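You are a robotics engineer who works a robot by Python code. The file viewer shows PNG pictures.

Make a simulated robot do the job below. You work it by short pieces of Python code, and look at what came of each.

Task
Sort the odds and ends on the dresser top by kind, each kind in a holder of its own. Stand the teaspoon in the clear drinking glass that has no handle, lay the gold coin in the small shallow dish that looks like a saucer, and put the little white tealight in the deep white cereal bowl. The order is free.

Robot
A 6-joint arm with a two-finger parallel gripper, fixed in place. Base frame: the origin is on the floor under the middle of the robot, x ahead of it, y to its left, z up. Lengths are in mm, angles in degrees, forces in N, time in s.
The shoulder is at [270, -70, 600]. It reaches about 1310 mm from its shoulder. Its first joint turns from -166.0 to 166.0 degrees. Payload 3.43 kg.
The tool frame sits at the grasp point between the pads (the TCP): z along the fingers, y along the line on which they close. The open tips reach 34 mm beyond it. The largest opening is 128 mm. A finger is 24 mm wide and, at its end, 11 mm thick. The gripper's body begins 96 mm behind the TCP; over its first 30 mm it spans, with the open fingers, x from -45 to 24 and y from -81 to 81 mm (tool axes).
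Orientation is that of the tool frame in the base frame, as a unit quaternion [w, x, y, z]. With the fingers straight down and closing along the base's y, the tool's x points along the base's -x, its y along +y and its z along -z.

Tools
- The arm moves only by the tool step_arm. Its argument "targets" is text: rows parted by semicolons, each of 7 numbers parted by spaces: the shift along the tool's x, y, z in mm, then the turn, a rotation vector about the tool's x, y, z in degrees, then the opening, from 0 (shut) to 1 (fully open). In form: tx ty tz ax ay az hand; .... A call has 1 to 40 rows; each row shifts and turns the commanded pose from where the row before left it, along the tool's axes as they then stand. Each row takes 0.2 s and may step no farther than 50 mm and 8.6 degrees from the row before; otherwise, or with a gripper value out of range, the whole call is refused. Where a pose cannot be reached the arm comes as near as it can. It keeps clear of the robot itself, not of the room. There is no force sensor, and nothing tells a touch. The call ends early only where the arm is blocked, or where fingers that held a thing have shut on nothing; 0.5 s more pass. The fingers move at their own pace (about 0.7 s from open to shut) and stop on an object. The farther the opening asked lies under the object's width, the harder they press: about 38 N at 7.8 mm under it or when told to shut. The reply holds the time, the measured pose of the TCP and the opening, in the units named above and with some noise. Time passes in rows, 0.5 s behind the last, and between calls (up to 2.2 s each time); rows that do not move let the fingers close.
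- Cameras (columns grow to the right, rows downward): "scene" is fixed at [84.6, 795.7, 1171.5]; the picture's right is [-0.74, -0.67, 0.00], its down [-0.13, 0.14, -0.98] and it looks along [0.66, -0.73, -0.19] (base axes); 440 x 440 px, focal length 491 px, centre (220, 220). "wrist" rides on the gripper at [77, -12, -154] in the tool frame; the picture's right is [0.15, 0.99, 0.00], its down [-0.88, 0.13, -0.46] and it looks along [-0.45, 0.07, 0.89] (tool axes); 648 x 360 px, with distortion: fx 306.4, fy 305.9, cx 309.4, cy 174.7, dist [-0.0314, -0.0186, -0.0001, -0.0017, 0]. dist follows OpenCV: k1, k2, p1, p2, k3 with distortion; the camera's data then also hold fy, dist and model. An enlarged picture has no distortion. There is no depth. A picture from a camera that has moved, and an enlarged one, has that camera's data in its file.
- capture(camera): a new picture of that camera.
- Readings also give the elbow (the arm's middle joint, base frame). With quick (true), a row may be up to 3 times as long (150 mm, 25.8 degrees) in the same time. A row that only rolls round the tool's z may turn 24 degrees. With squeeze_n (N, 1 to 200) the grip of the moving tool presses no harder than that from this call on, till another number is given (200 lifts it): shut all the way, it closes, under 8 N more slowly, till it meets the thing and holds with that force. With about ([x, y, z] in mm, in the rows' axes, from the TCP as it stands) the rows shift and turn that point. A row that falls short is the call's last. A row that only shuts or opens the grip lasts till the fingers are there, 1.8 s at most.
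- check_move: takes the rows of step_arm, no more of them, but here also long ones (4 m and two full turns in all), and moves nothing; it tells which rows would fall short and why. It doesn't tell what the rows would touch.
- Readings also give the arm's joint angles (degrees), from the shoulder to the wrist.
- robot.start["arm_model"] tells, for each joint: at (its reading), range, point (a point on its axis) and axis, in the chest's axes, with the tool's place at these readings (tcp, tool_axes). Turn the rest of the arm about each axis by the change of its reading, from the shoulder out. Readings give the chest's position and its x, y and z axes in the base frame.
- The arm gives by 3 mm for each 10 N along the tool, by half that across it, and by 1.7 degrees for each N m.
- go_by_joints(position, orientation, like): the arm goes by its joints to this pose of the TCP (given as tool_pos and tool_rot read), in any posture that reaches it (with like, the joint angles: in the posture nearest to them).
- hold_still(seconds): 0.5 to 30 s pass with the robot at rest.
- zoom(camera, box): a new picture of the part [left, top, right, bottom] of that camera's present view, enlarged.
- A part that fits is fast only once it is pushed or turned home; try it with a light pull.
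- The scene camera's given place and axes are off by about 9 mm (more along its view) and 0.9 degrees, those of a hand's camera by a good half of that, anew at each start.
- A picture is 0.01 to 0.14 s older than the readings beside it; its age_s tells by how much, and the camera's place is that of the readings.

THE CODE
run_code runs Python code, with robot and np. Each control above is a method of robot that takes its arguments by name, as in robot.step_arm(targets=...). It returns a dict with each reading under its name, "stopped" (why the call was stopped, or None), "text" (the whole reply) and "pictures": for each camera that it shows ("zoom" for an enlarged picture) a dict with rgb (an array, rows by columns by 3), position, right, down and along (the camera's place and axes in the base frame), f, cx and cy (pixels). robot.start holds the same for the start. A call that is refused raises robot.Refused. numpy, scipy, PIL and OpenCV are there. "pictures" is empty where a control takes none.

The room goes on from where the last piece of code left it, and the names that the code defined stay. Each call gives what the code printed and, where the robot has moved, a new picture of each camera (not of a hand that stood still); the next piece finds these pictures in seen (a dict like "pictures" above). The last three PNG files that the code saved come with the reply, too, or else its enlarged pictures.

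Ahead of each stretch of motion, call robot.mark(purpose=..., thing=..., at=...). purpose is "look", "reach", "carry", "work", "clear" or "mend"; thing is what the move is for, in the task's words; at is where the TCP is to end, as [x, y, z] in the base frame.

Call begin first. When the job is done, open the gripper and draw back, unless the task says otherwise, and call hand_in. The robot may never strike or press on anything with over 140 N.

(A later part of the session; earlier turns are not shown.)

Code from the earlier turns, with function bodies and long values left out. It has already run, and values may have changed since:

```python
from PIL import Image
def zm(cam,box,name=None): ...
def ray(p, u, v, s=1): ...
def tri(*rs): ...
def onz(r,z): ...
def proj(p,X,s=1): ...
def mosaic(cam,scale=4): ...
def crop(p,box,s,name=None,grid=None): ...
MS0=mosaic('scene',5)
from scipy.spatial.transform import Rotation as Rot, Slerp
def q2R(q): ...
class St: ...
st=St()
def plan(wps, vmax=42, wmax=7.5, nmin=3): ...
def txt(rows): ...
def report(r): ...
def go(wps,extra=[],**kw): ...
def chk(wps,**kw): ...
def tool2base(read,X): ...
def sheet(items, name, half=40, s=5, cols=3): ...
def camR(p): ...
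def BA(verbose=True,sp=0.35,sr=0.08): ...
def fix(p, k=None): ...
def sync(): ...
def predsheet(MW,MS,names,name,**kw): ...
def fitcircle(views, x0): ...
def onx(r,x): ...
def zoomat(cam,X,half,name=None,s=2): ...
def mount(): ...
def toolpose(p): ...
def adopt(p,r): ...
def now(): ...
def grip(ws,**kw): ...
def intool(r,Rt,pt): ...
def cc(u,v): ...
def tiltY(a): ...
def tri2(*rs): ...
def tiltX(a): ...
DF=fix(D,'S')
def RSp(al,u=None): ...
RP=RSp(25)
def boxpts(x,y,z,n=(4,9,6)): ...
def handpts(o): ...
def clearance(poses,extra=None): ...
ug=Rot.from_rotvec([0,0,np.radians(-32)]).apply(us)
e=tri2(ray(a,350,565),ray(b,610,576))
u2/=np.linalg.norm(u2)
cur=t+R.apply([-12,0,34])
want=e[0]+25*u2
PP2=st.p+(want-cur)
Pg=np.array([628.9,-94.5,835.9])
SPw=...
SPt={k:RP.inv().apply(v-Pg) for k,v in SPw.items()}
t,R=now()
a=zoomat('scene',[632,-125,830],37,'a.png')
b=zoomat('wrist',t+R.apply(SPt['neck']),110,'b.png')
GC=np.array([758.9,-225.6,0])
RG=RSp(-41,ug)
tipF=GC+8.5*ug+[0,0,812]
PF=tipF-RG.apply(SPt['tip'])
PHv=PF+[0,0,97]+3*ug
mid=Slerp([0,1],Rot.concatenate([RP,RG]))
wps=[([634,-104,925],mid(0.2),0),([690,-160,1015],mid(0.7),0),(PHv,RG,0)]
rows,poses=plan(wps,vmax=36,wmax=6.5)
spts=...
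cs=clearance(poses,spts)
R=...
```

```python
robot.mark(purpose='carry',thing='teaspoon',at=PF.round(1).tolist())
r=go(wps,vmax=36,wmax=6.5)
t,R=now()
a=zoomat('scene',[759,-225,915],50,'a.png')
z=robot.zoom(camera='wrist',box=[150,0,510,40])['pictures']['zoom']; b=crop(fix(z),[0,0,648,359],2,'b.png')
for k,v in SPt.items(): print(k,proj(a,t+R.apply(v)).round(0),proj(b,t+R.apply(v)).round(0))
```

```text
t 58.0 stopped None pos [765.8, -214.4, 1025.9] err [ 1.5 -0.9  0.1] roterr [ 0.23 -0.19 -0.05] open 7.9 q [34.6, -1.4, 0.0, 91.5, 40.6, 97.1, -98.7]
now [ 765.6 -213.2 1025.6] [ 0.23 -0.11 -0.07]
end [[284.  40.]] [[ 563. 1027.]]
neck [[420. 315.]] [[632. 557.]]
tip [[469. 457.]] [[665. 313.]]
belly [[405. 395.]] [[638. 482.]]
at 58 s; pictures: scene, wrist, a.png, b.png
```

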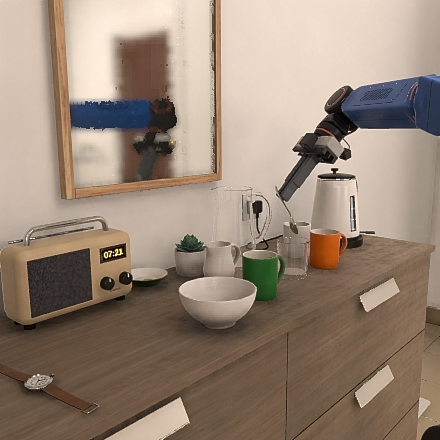

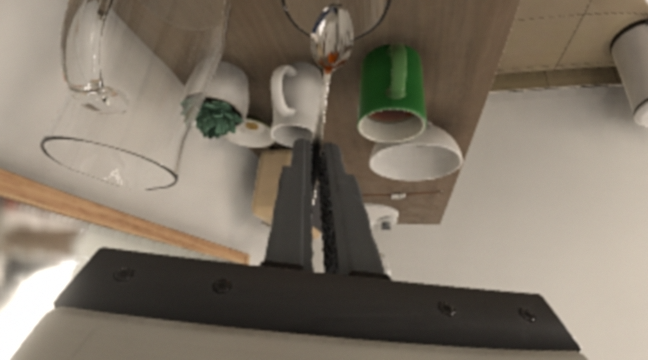

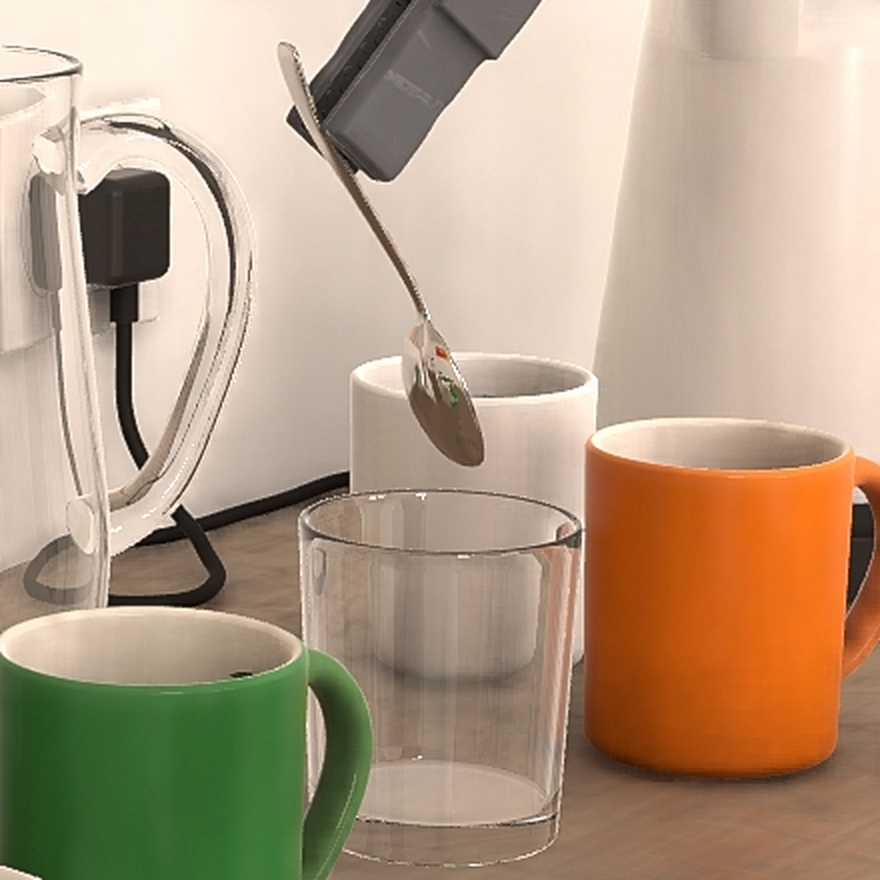

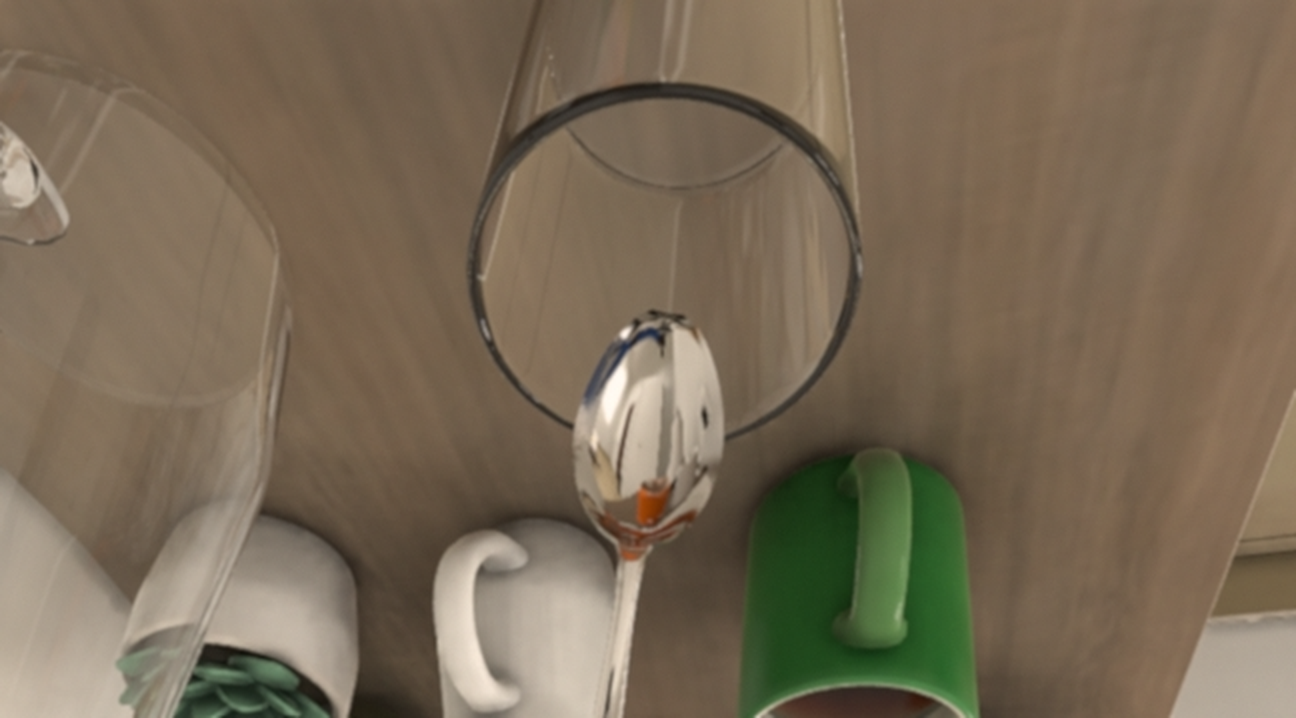

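```python
rimS=np.array([(71,198),(386,203),(230,162),(230,236),(120,171),(340,178),(120,225),(330,229)])/2
g,e_=fitcircle([(DF,rimS),(b,[(467,265),(665,84),(863,260),(520,135),(815,140),(520,392),(800,400)])],[759,-225,891,40]); print(g,e_)
gf,e_=fitcircle([(DF,np.array([(230,466),(345,500),(230,538),(310,478)])/2),(b,[(570,130),(620,173),(680,188),(740,177),(782,147)])],[759,-225,811,32]); print(gf,e_)
tp=tri2(ray(a,475,465),ray(b,665,311)); print('tip',tp,t+R.apply(SPt['tip']))
print('neck',tri2(ray(a,424,318),ray(b,632,557)),t+R.apply(SPt['neck']))
nn=np.cross(ug,[0,0,1])
for p in [(475,465),(402,385),(418,315),(385,255),(360,212),(340,180),(320,148),(385,182)]:
    o,d=ray(a,*p); X=o+d*((tp[0]-o)@nn)/(d@nn); print(p,round((X-tp[0])@ug,1),round(X[2]-tp[0][2],1))
```

```text
[ 759.9 -226.1  891.3   39.9] [-1.4  1.5  0.7  0.6 -0.8 -0.1  1.2  0.1 -1.3 -3.3 -1.3  3.1  1.8  0.2
  0.7]
[ 759.4 -226.7  810.6   33.3] [-0.3 -1.2 -0.9  0.3  1.3 -0.9 -1.7  1.   0.8]
tip (array([ 755.13, -235.51,  907.09]), [1.11, 1.11]) [ 755.84964483 -235.39029651  908.6108887 ]
neck (array([ 762.3 , -219.38,  950.9 ]), [0.73, 0.73]) [ 762.84078332 -219.12590819  951.33188652]
(475, 465) 1.2 -0.7
(402, 385) -23.9 24.7
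(418, 315) -19.1 44.3
(385, 255) -30.4 62.3
(360, 212) -38.8 75.0
(340, 180) -45.5 84.4
(320, 148) -52.1 93.8
(385, 182) -30.9 82.9
at 58 s; pictures: none, as the robot has not moved
```

```python
PF2=st.p+[0,0,-95]-3*ug
robot.mark(purpose='carry',thing='teaspoon',at=PF2.round(1).tolist())
r=go([(PF2+[0,0,14]+2*ug,RG,0),(PF2,RG,0)],vmax=17)
t,R=now()
a=zoomat('scene',[759,-225,865],40,'a.png')
z=robot.zoom(camera='wrist',box=[180,40,480,140])['pictures']['zoom']; b=crop(fix(z),[0,0,648,359],2,'b.png')
for k,v in SPt.items(): print(k,proj(a,t+R.apply(v)).round(0),proj(b,t+R.apply(v)).round(0))
print('floor pt',proj(a,np.array([759.6,-226.2,811])+7.3*ug))
```

```text
t 60.0 stopped None pos [766.5, -210.5, 930.9] err [1.  0.2 0.1] roterr [ 0.19 -0.21  0.04] open 7.9 q [34.1, -1.3, 0.0, 102.5, 40.3, 88.4, -105.6]
now [ 767.8 -209.7  930.3] [ 0.16 -0.25 -0.02]
end [[226. 154.]] [[550. 865.]]
neck [[394. 481.]] [[633. 292.]]
tip [[455. 652.]] [[674.  -5.]]
belly [[376. 579.]] [[640. 200.]]
floor pt [[462.52027659 662.04979908]]
at 60 s; pictures: scene, wrist, a.png, b.png
```

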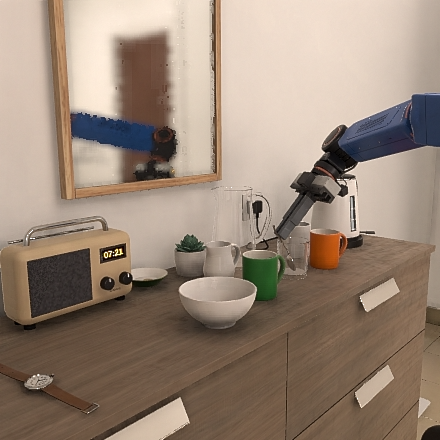

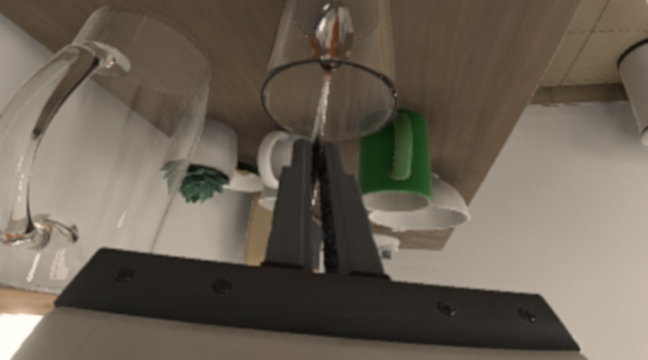

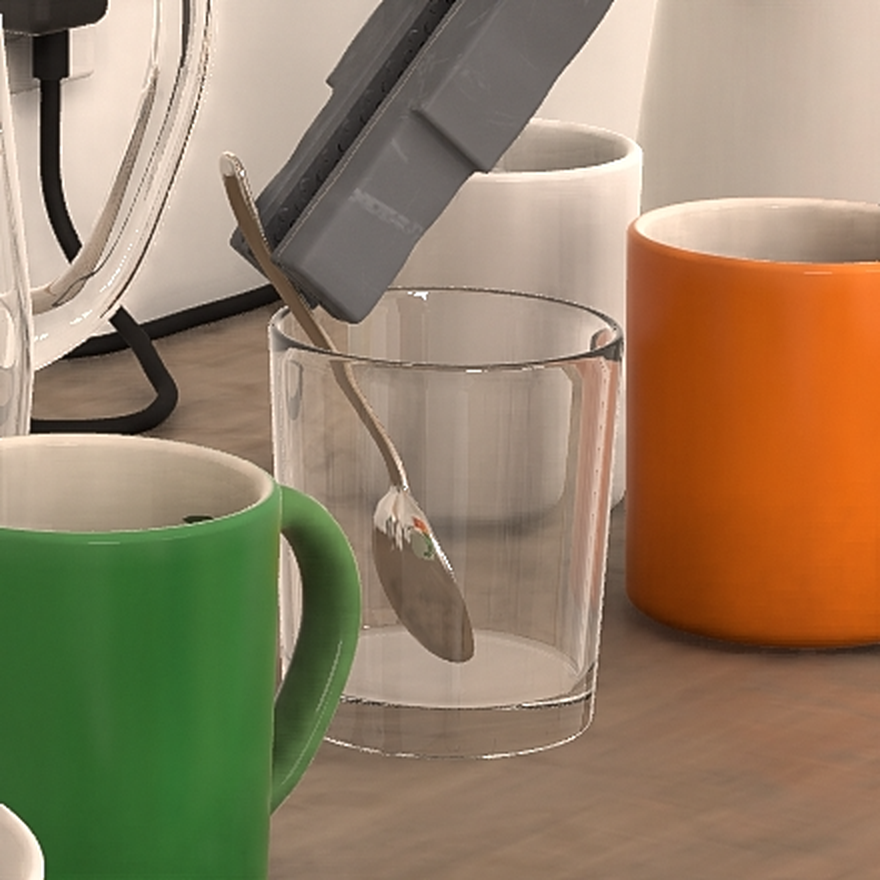

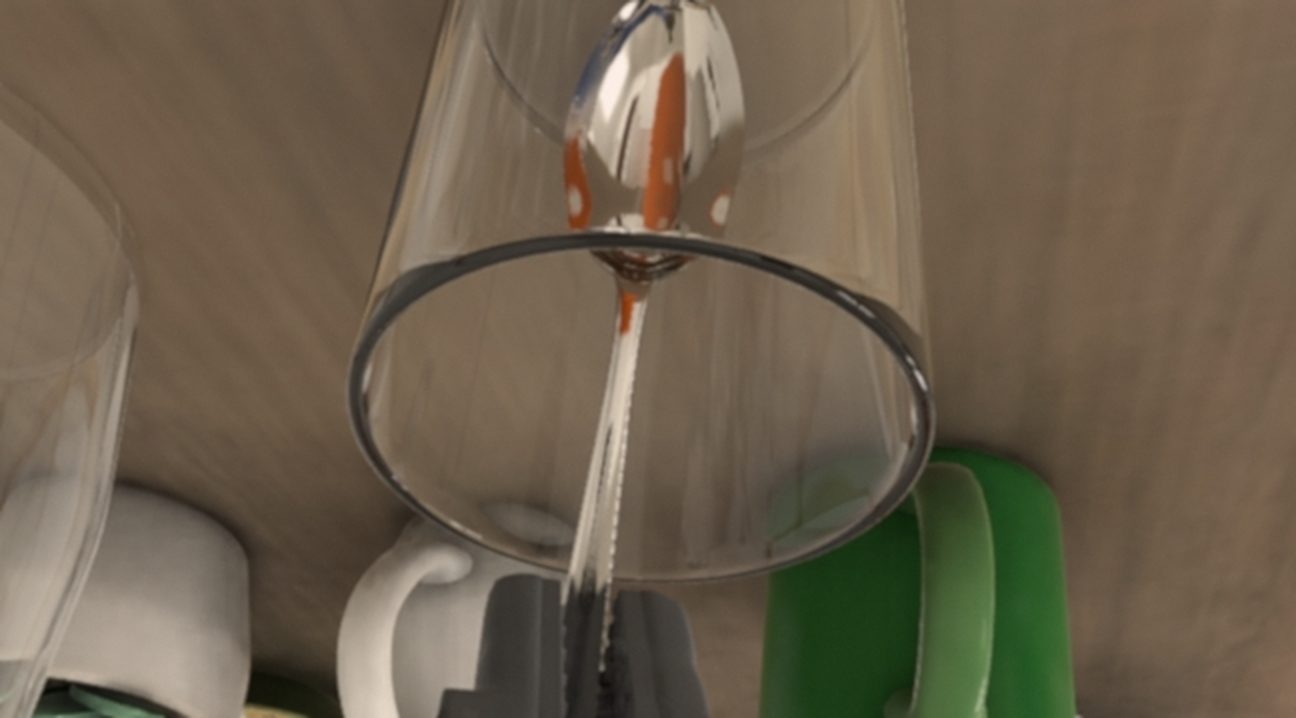

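```python
zg=RG.apply([0,0,1]); PR=PF2-28*zg
robot.mark(purpose='clear',thing='teaspoon',at=PR.round(1).tolist())
h=22/128; st.h=h
rows,poses=plan([(PR,RG,h)],vmax=12)
r=robot.step_arm(targets=txt([[0]*6+[h]]*2+rows)); st.p,st.R,_=poses[-1]; st.last=r; report(r)
t,R=now()
a=zoomat('scene',[759,-225,865],40,'a.png')
z=robot.zoom(camera='wrist',box=[180,20,480,120])['pictures']['zoom']; b=crop(fix(z),[0,0,648,359],2,'b.png')
```

```text
t 62.1 stopped None pos [759.5, -228.9, 951.3] err [ 1.3 -1.3 -0.7] roterr [ 0.17 -0.1  -0.03] open 21.6 q [36.2, -1.0, 0.0, 99.8, 40.0, 91.6, -105.5]
now [ 760.9 -228.   950.3] [ 0.07 -0.16 -0.05]
at 62 s; pictures: scene, wrist, a.png, b.png
```

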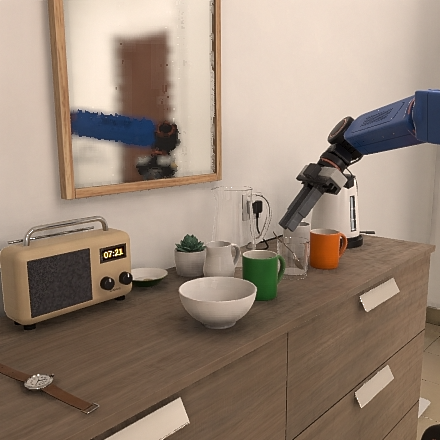

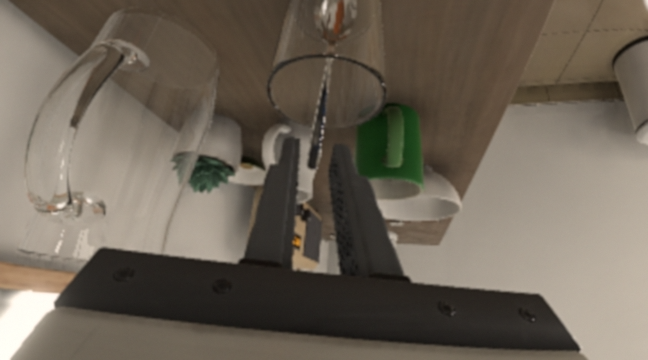

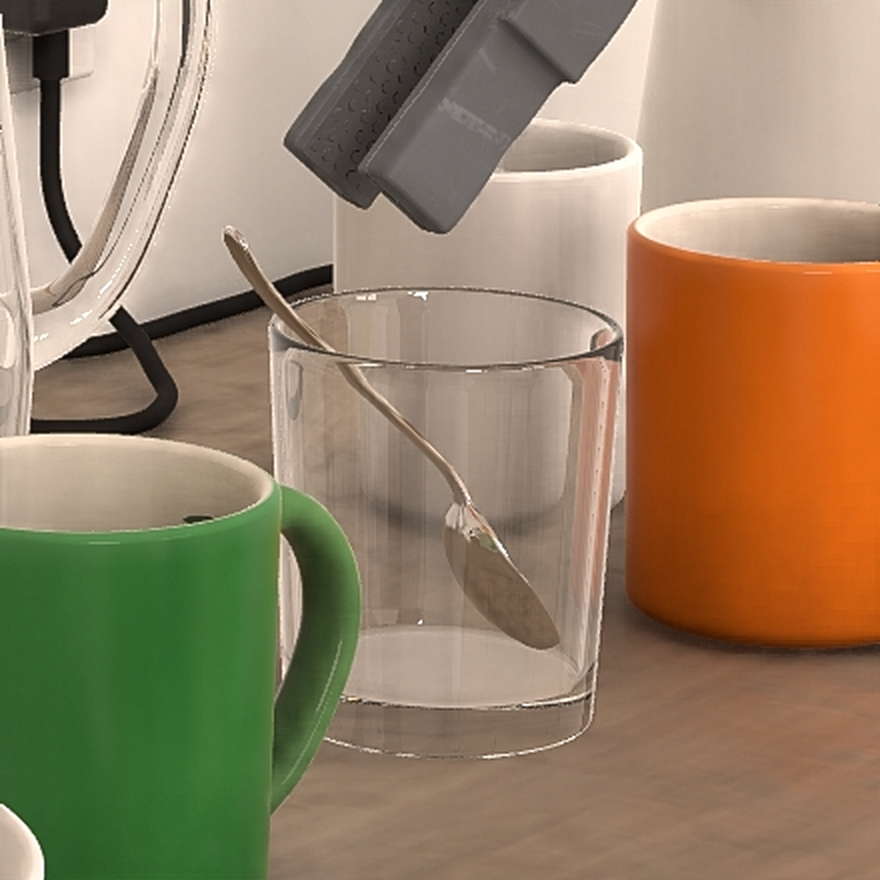

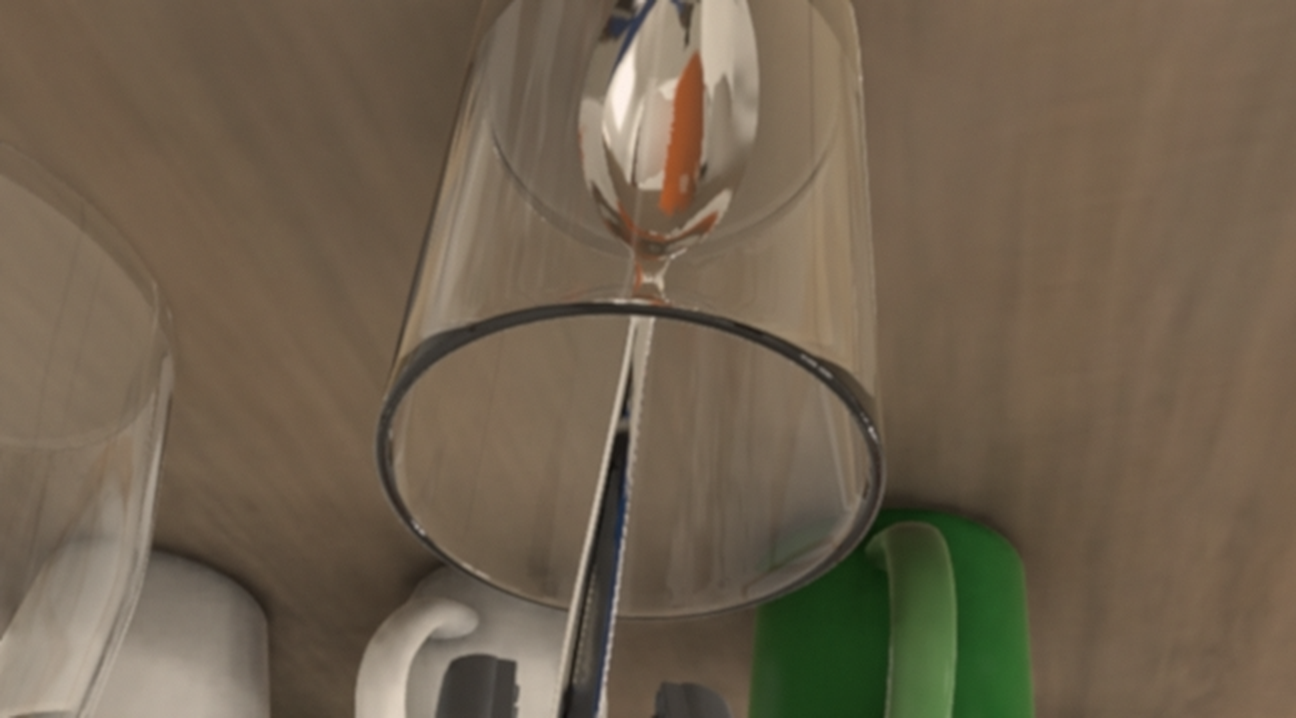

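```python
wps=[([735,-248,995],RSp(-37,ug),0.5),([680,-255,1055],RSp(-28,ug),1.0)]
rows,poses=plan(wps); res=robot.check_move(targets=txt(rows))['text']; print(res,clearance(poses)); assert res=='every row is in reach'
robot.mark(purpose='clear',thing='teaspoon',at=[680,-255,1055])
r=go(wps)
MSE=mosaic('scene',5)
crop(MSE,[0,300,2200,2200],0.6,'a.png')
d=np.abs(MSE['rgb'].astype(int)-MS0['rgb'].astype(int)).max(2)
Image.fromarray(np.clip(d*4,0,255).astype(np.uint8)).crop((0,300,2200,2200)).resize((1320,1140)).save('b.png')
z=robot.zoom(camera='wrist',box=[150,0,480,170])['pictures']['zoom']; crop(fix(z),[0,0,648,359],2,'c.png')
```

```text
every row is in reach {'green': 112.3, 'ghandle': 88.0, 'bowl': 248.4, 'glass': 35.9, 'orange': 84.2, 'white': 125.0, 'pitcher': 64.7, 'spout': 131.8, 'creamer': 137.6, 'table': 128.9}
t 63.8 stopped None pos [682.1, -255.3, 1054.7] err [ 2.1 -0.3 -0.3] roterr [ 0.44 -0.25  0.02] open 127.9 q [39.1, -5.7, 0.0, 88.7, 28.2, 103.5, -100.6]
at 64 s; pictures: scene, wrist, a.png, b.png, c.png
```

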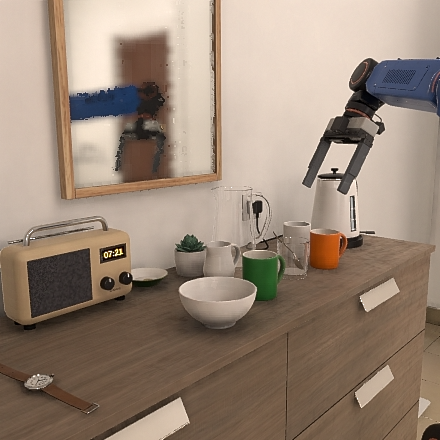

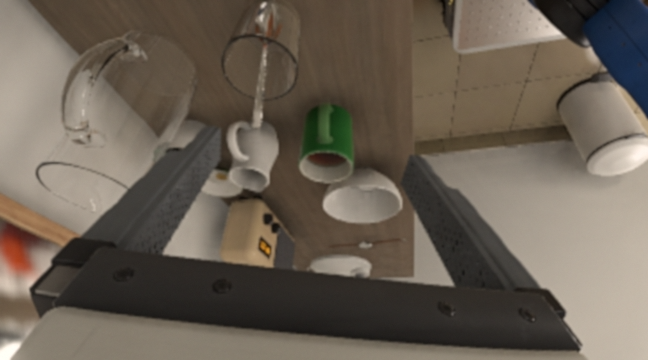

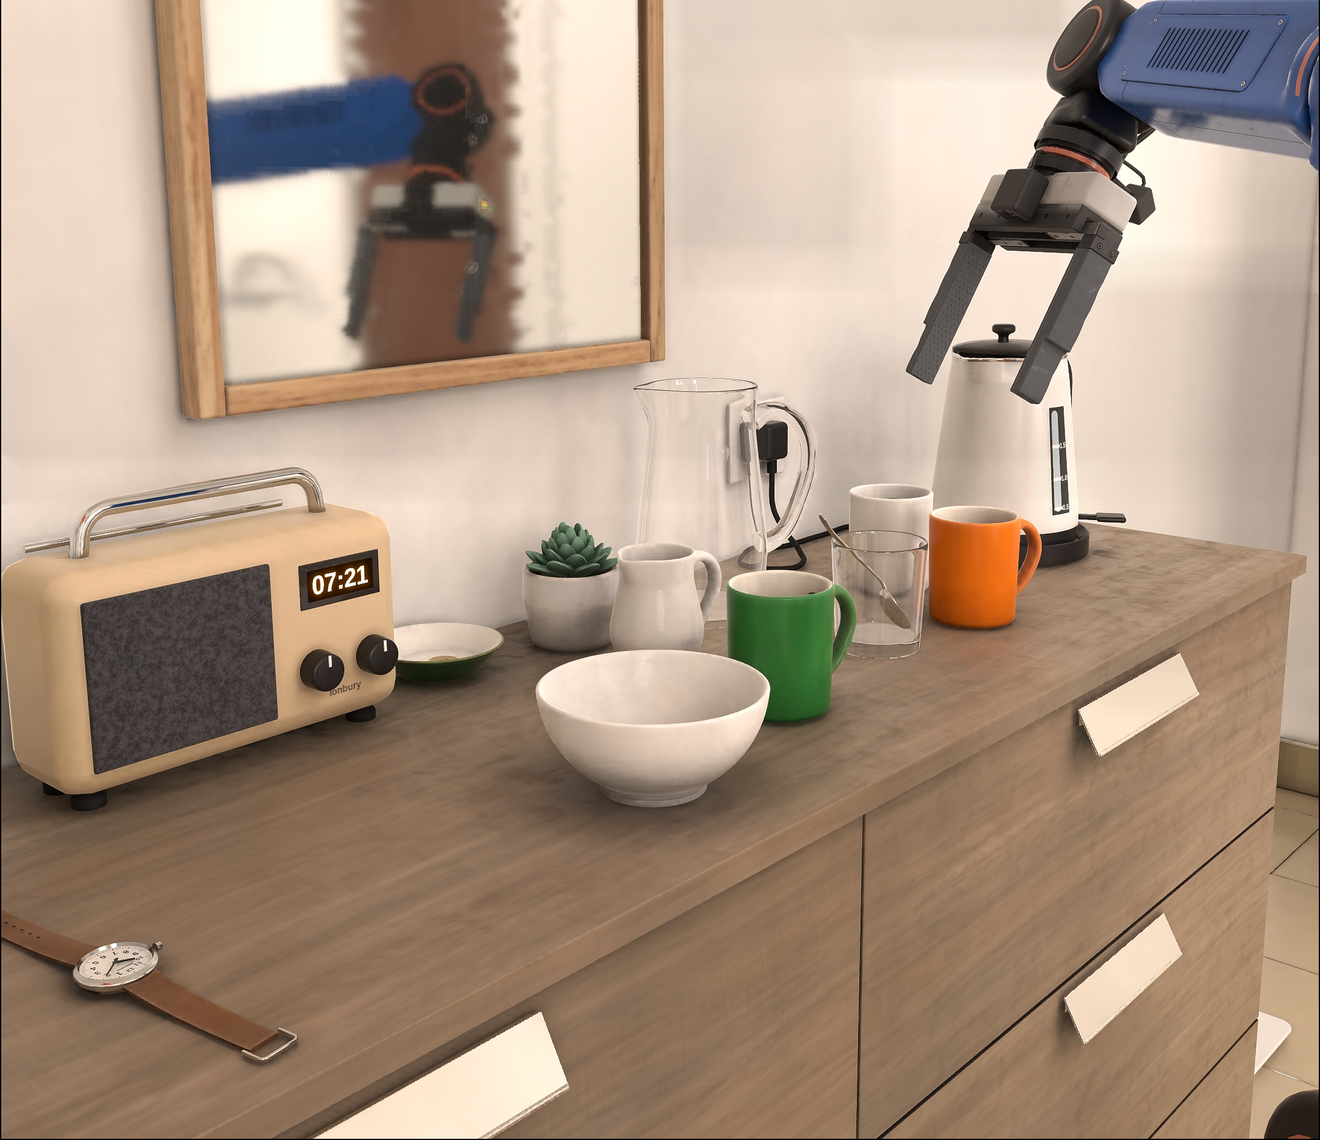

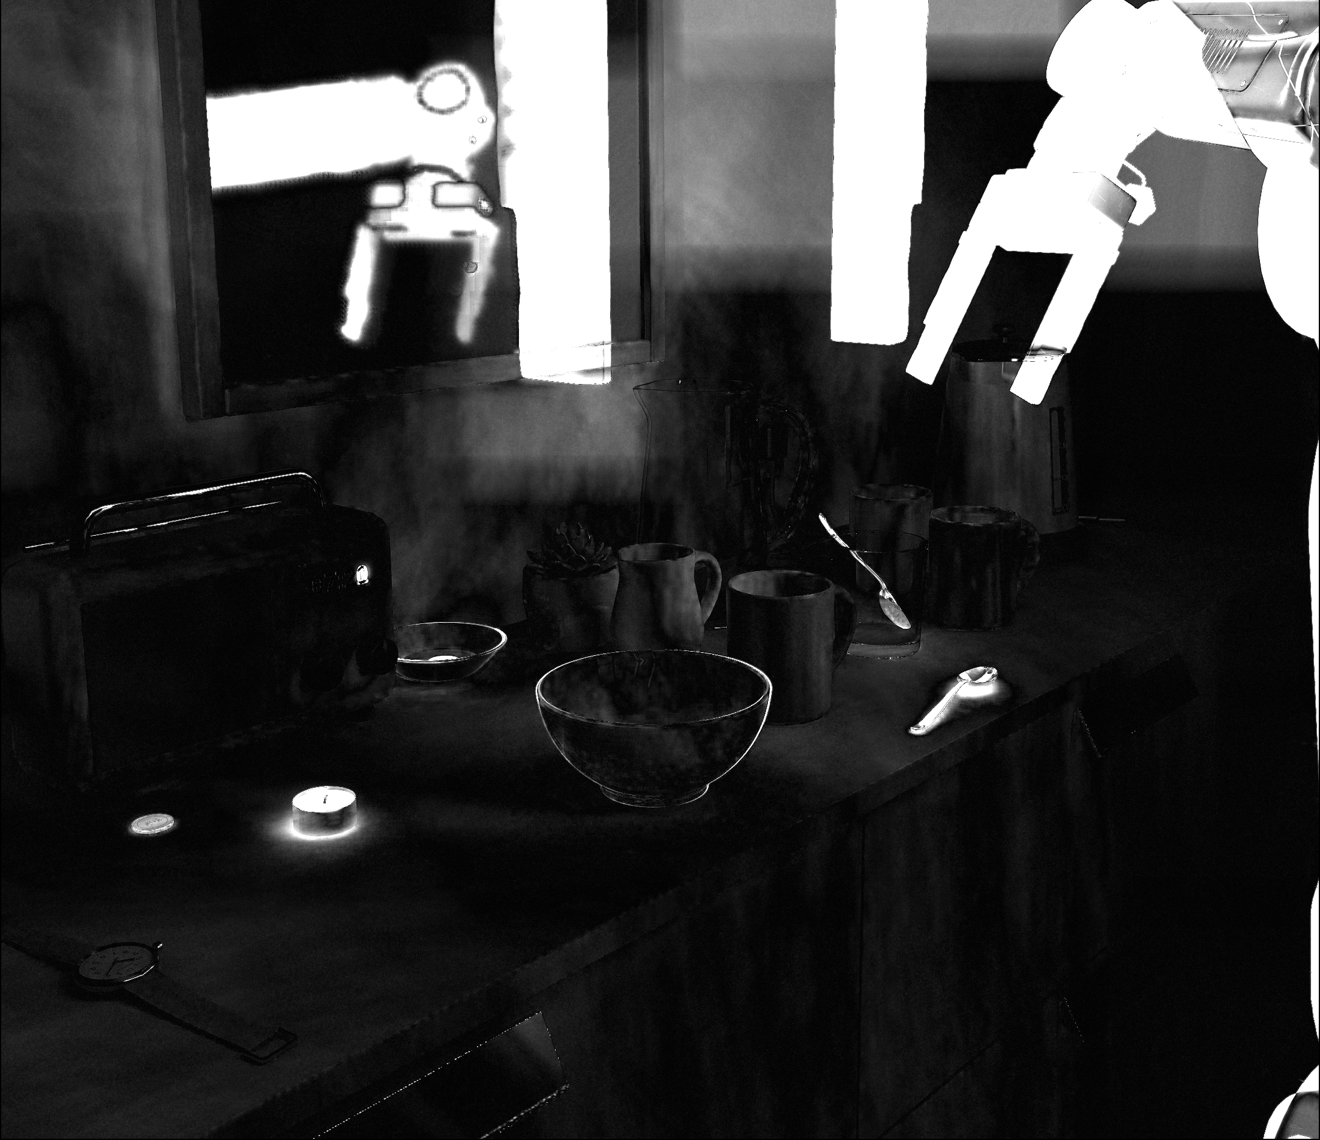

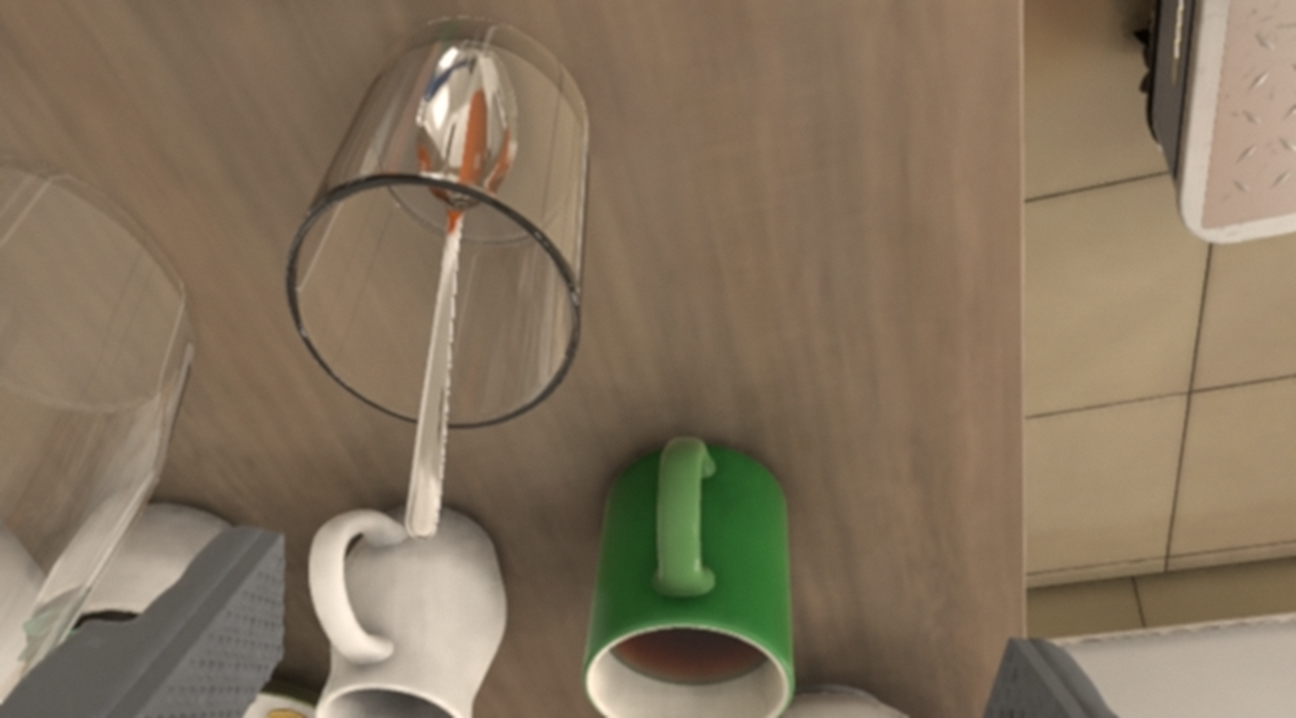

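Request:
hand_in()

```text
Handed in.
```

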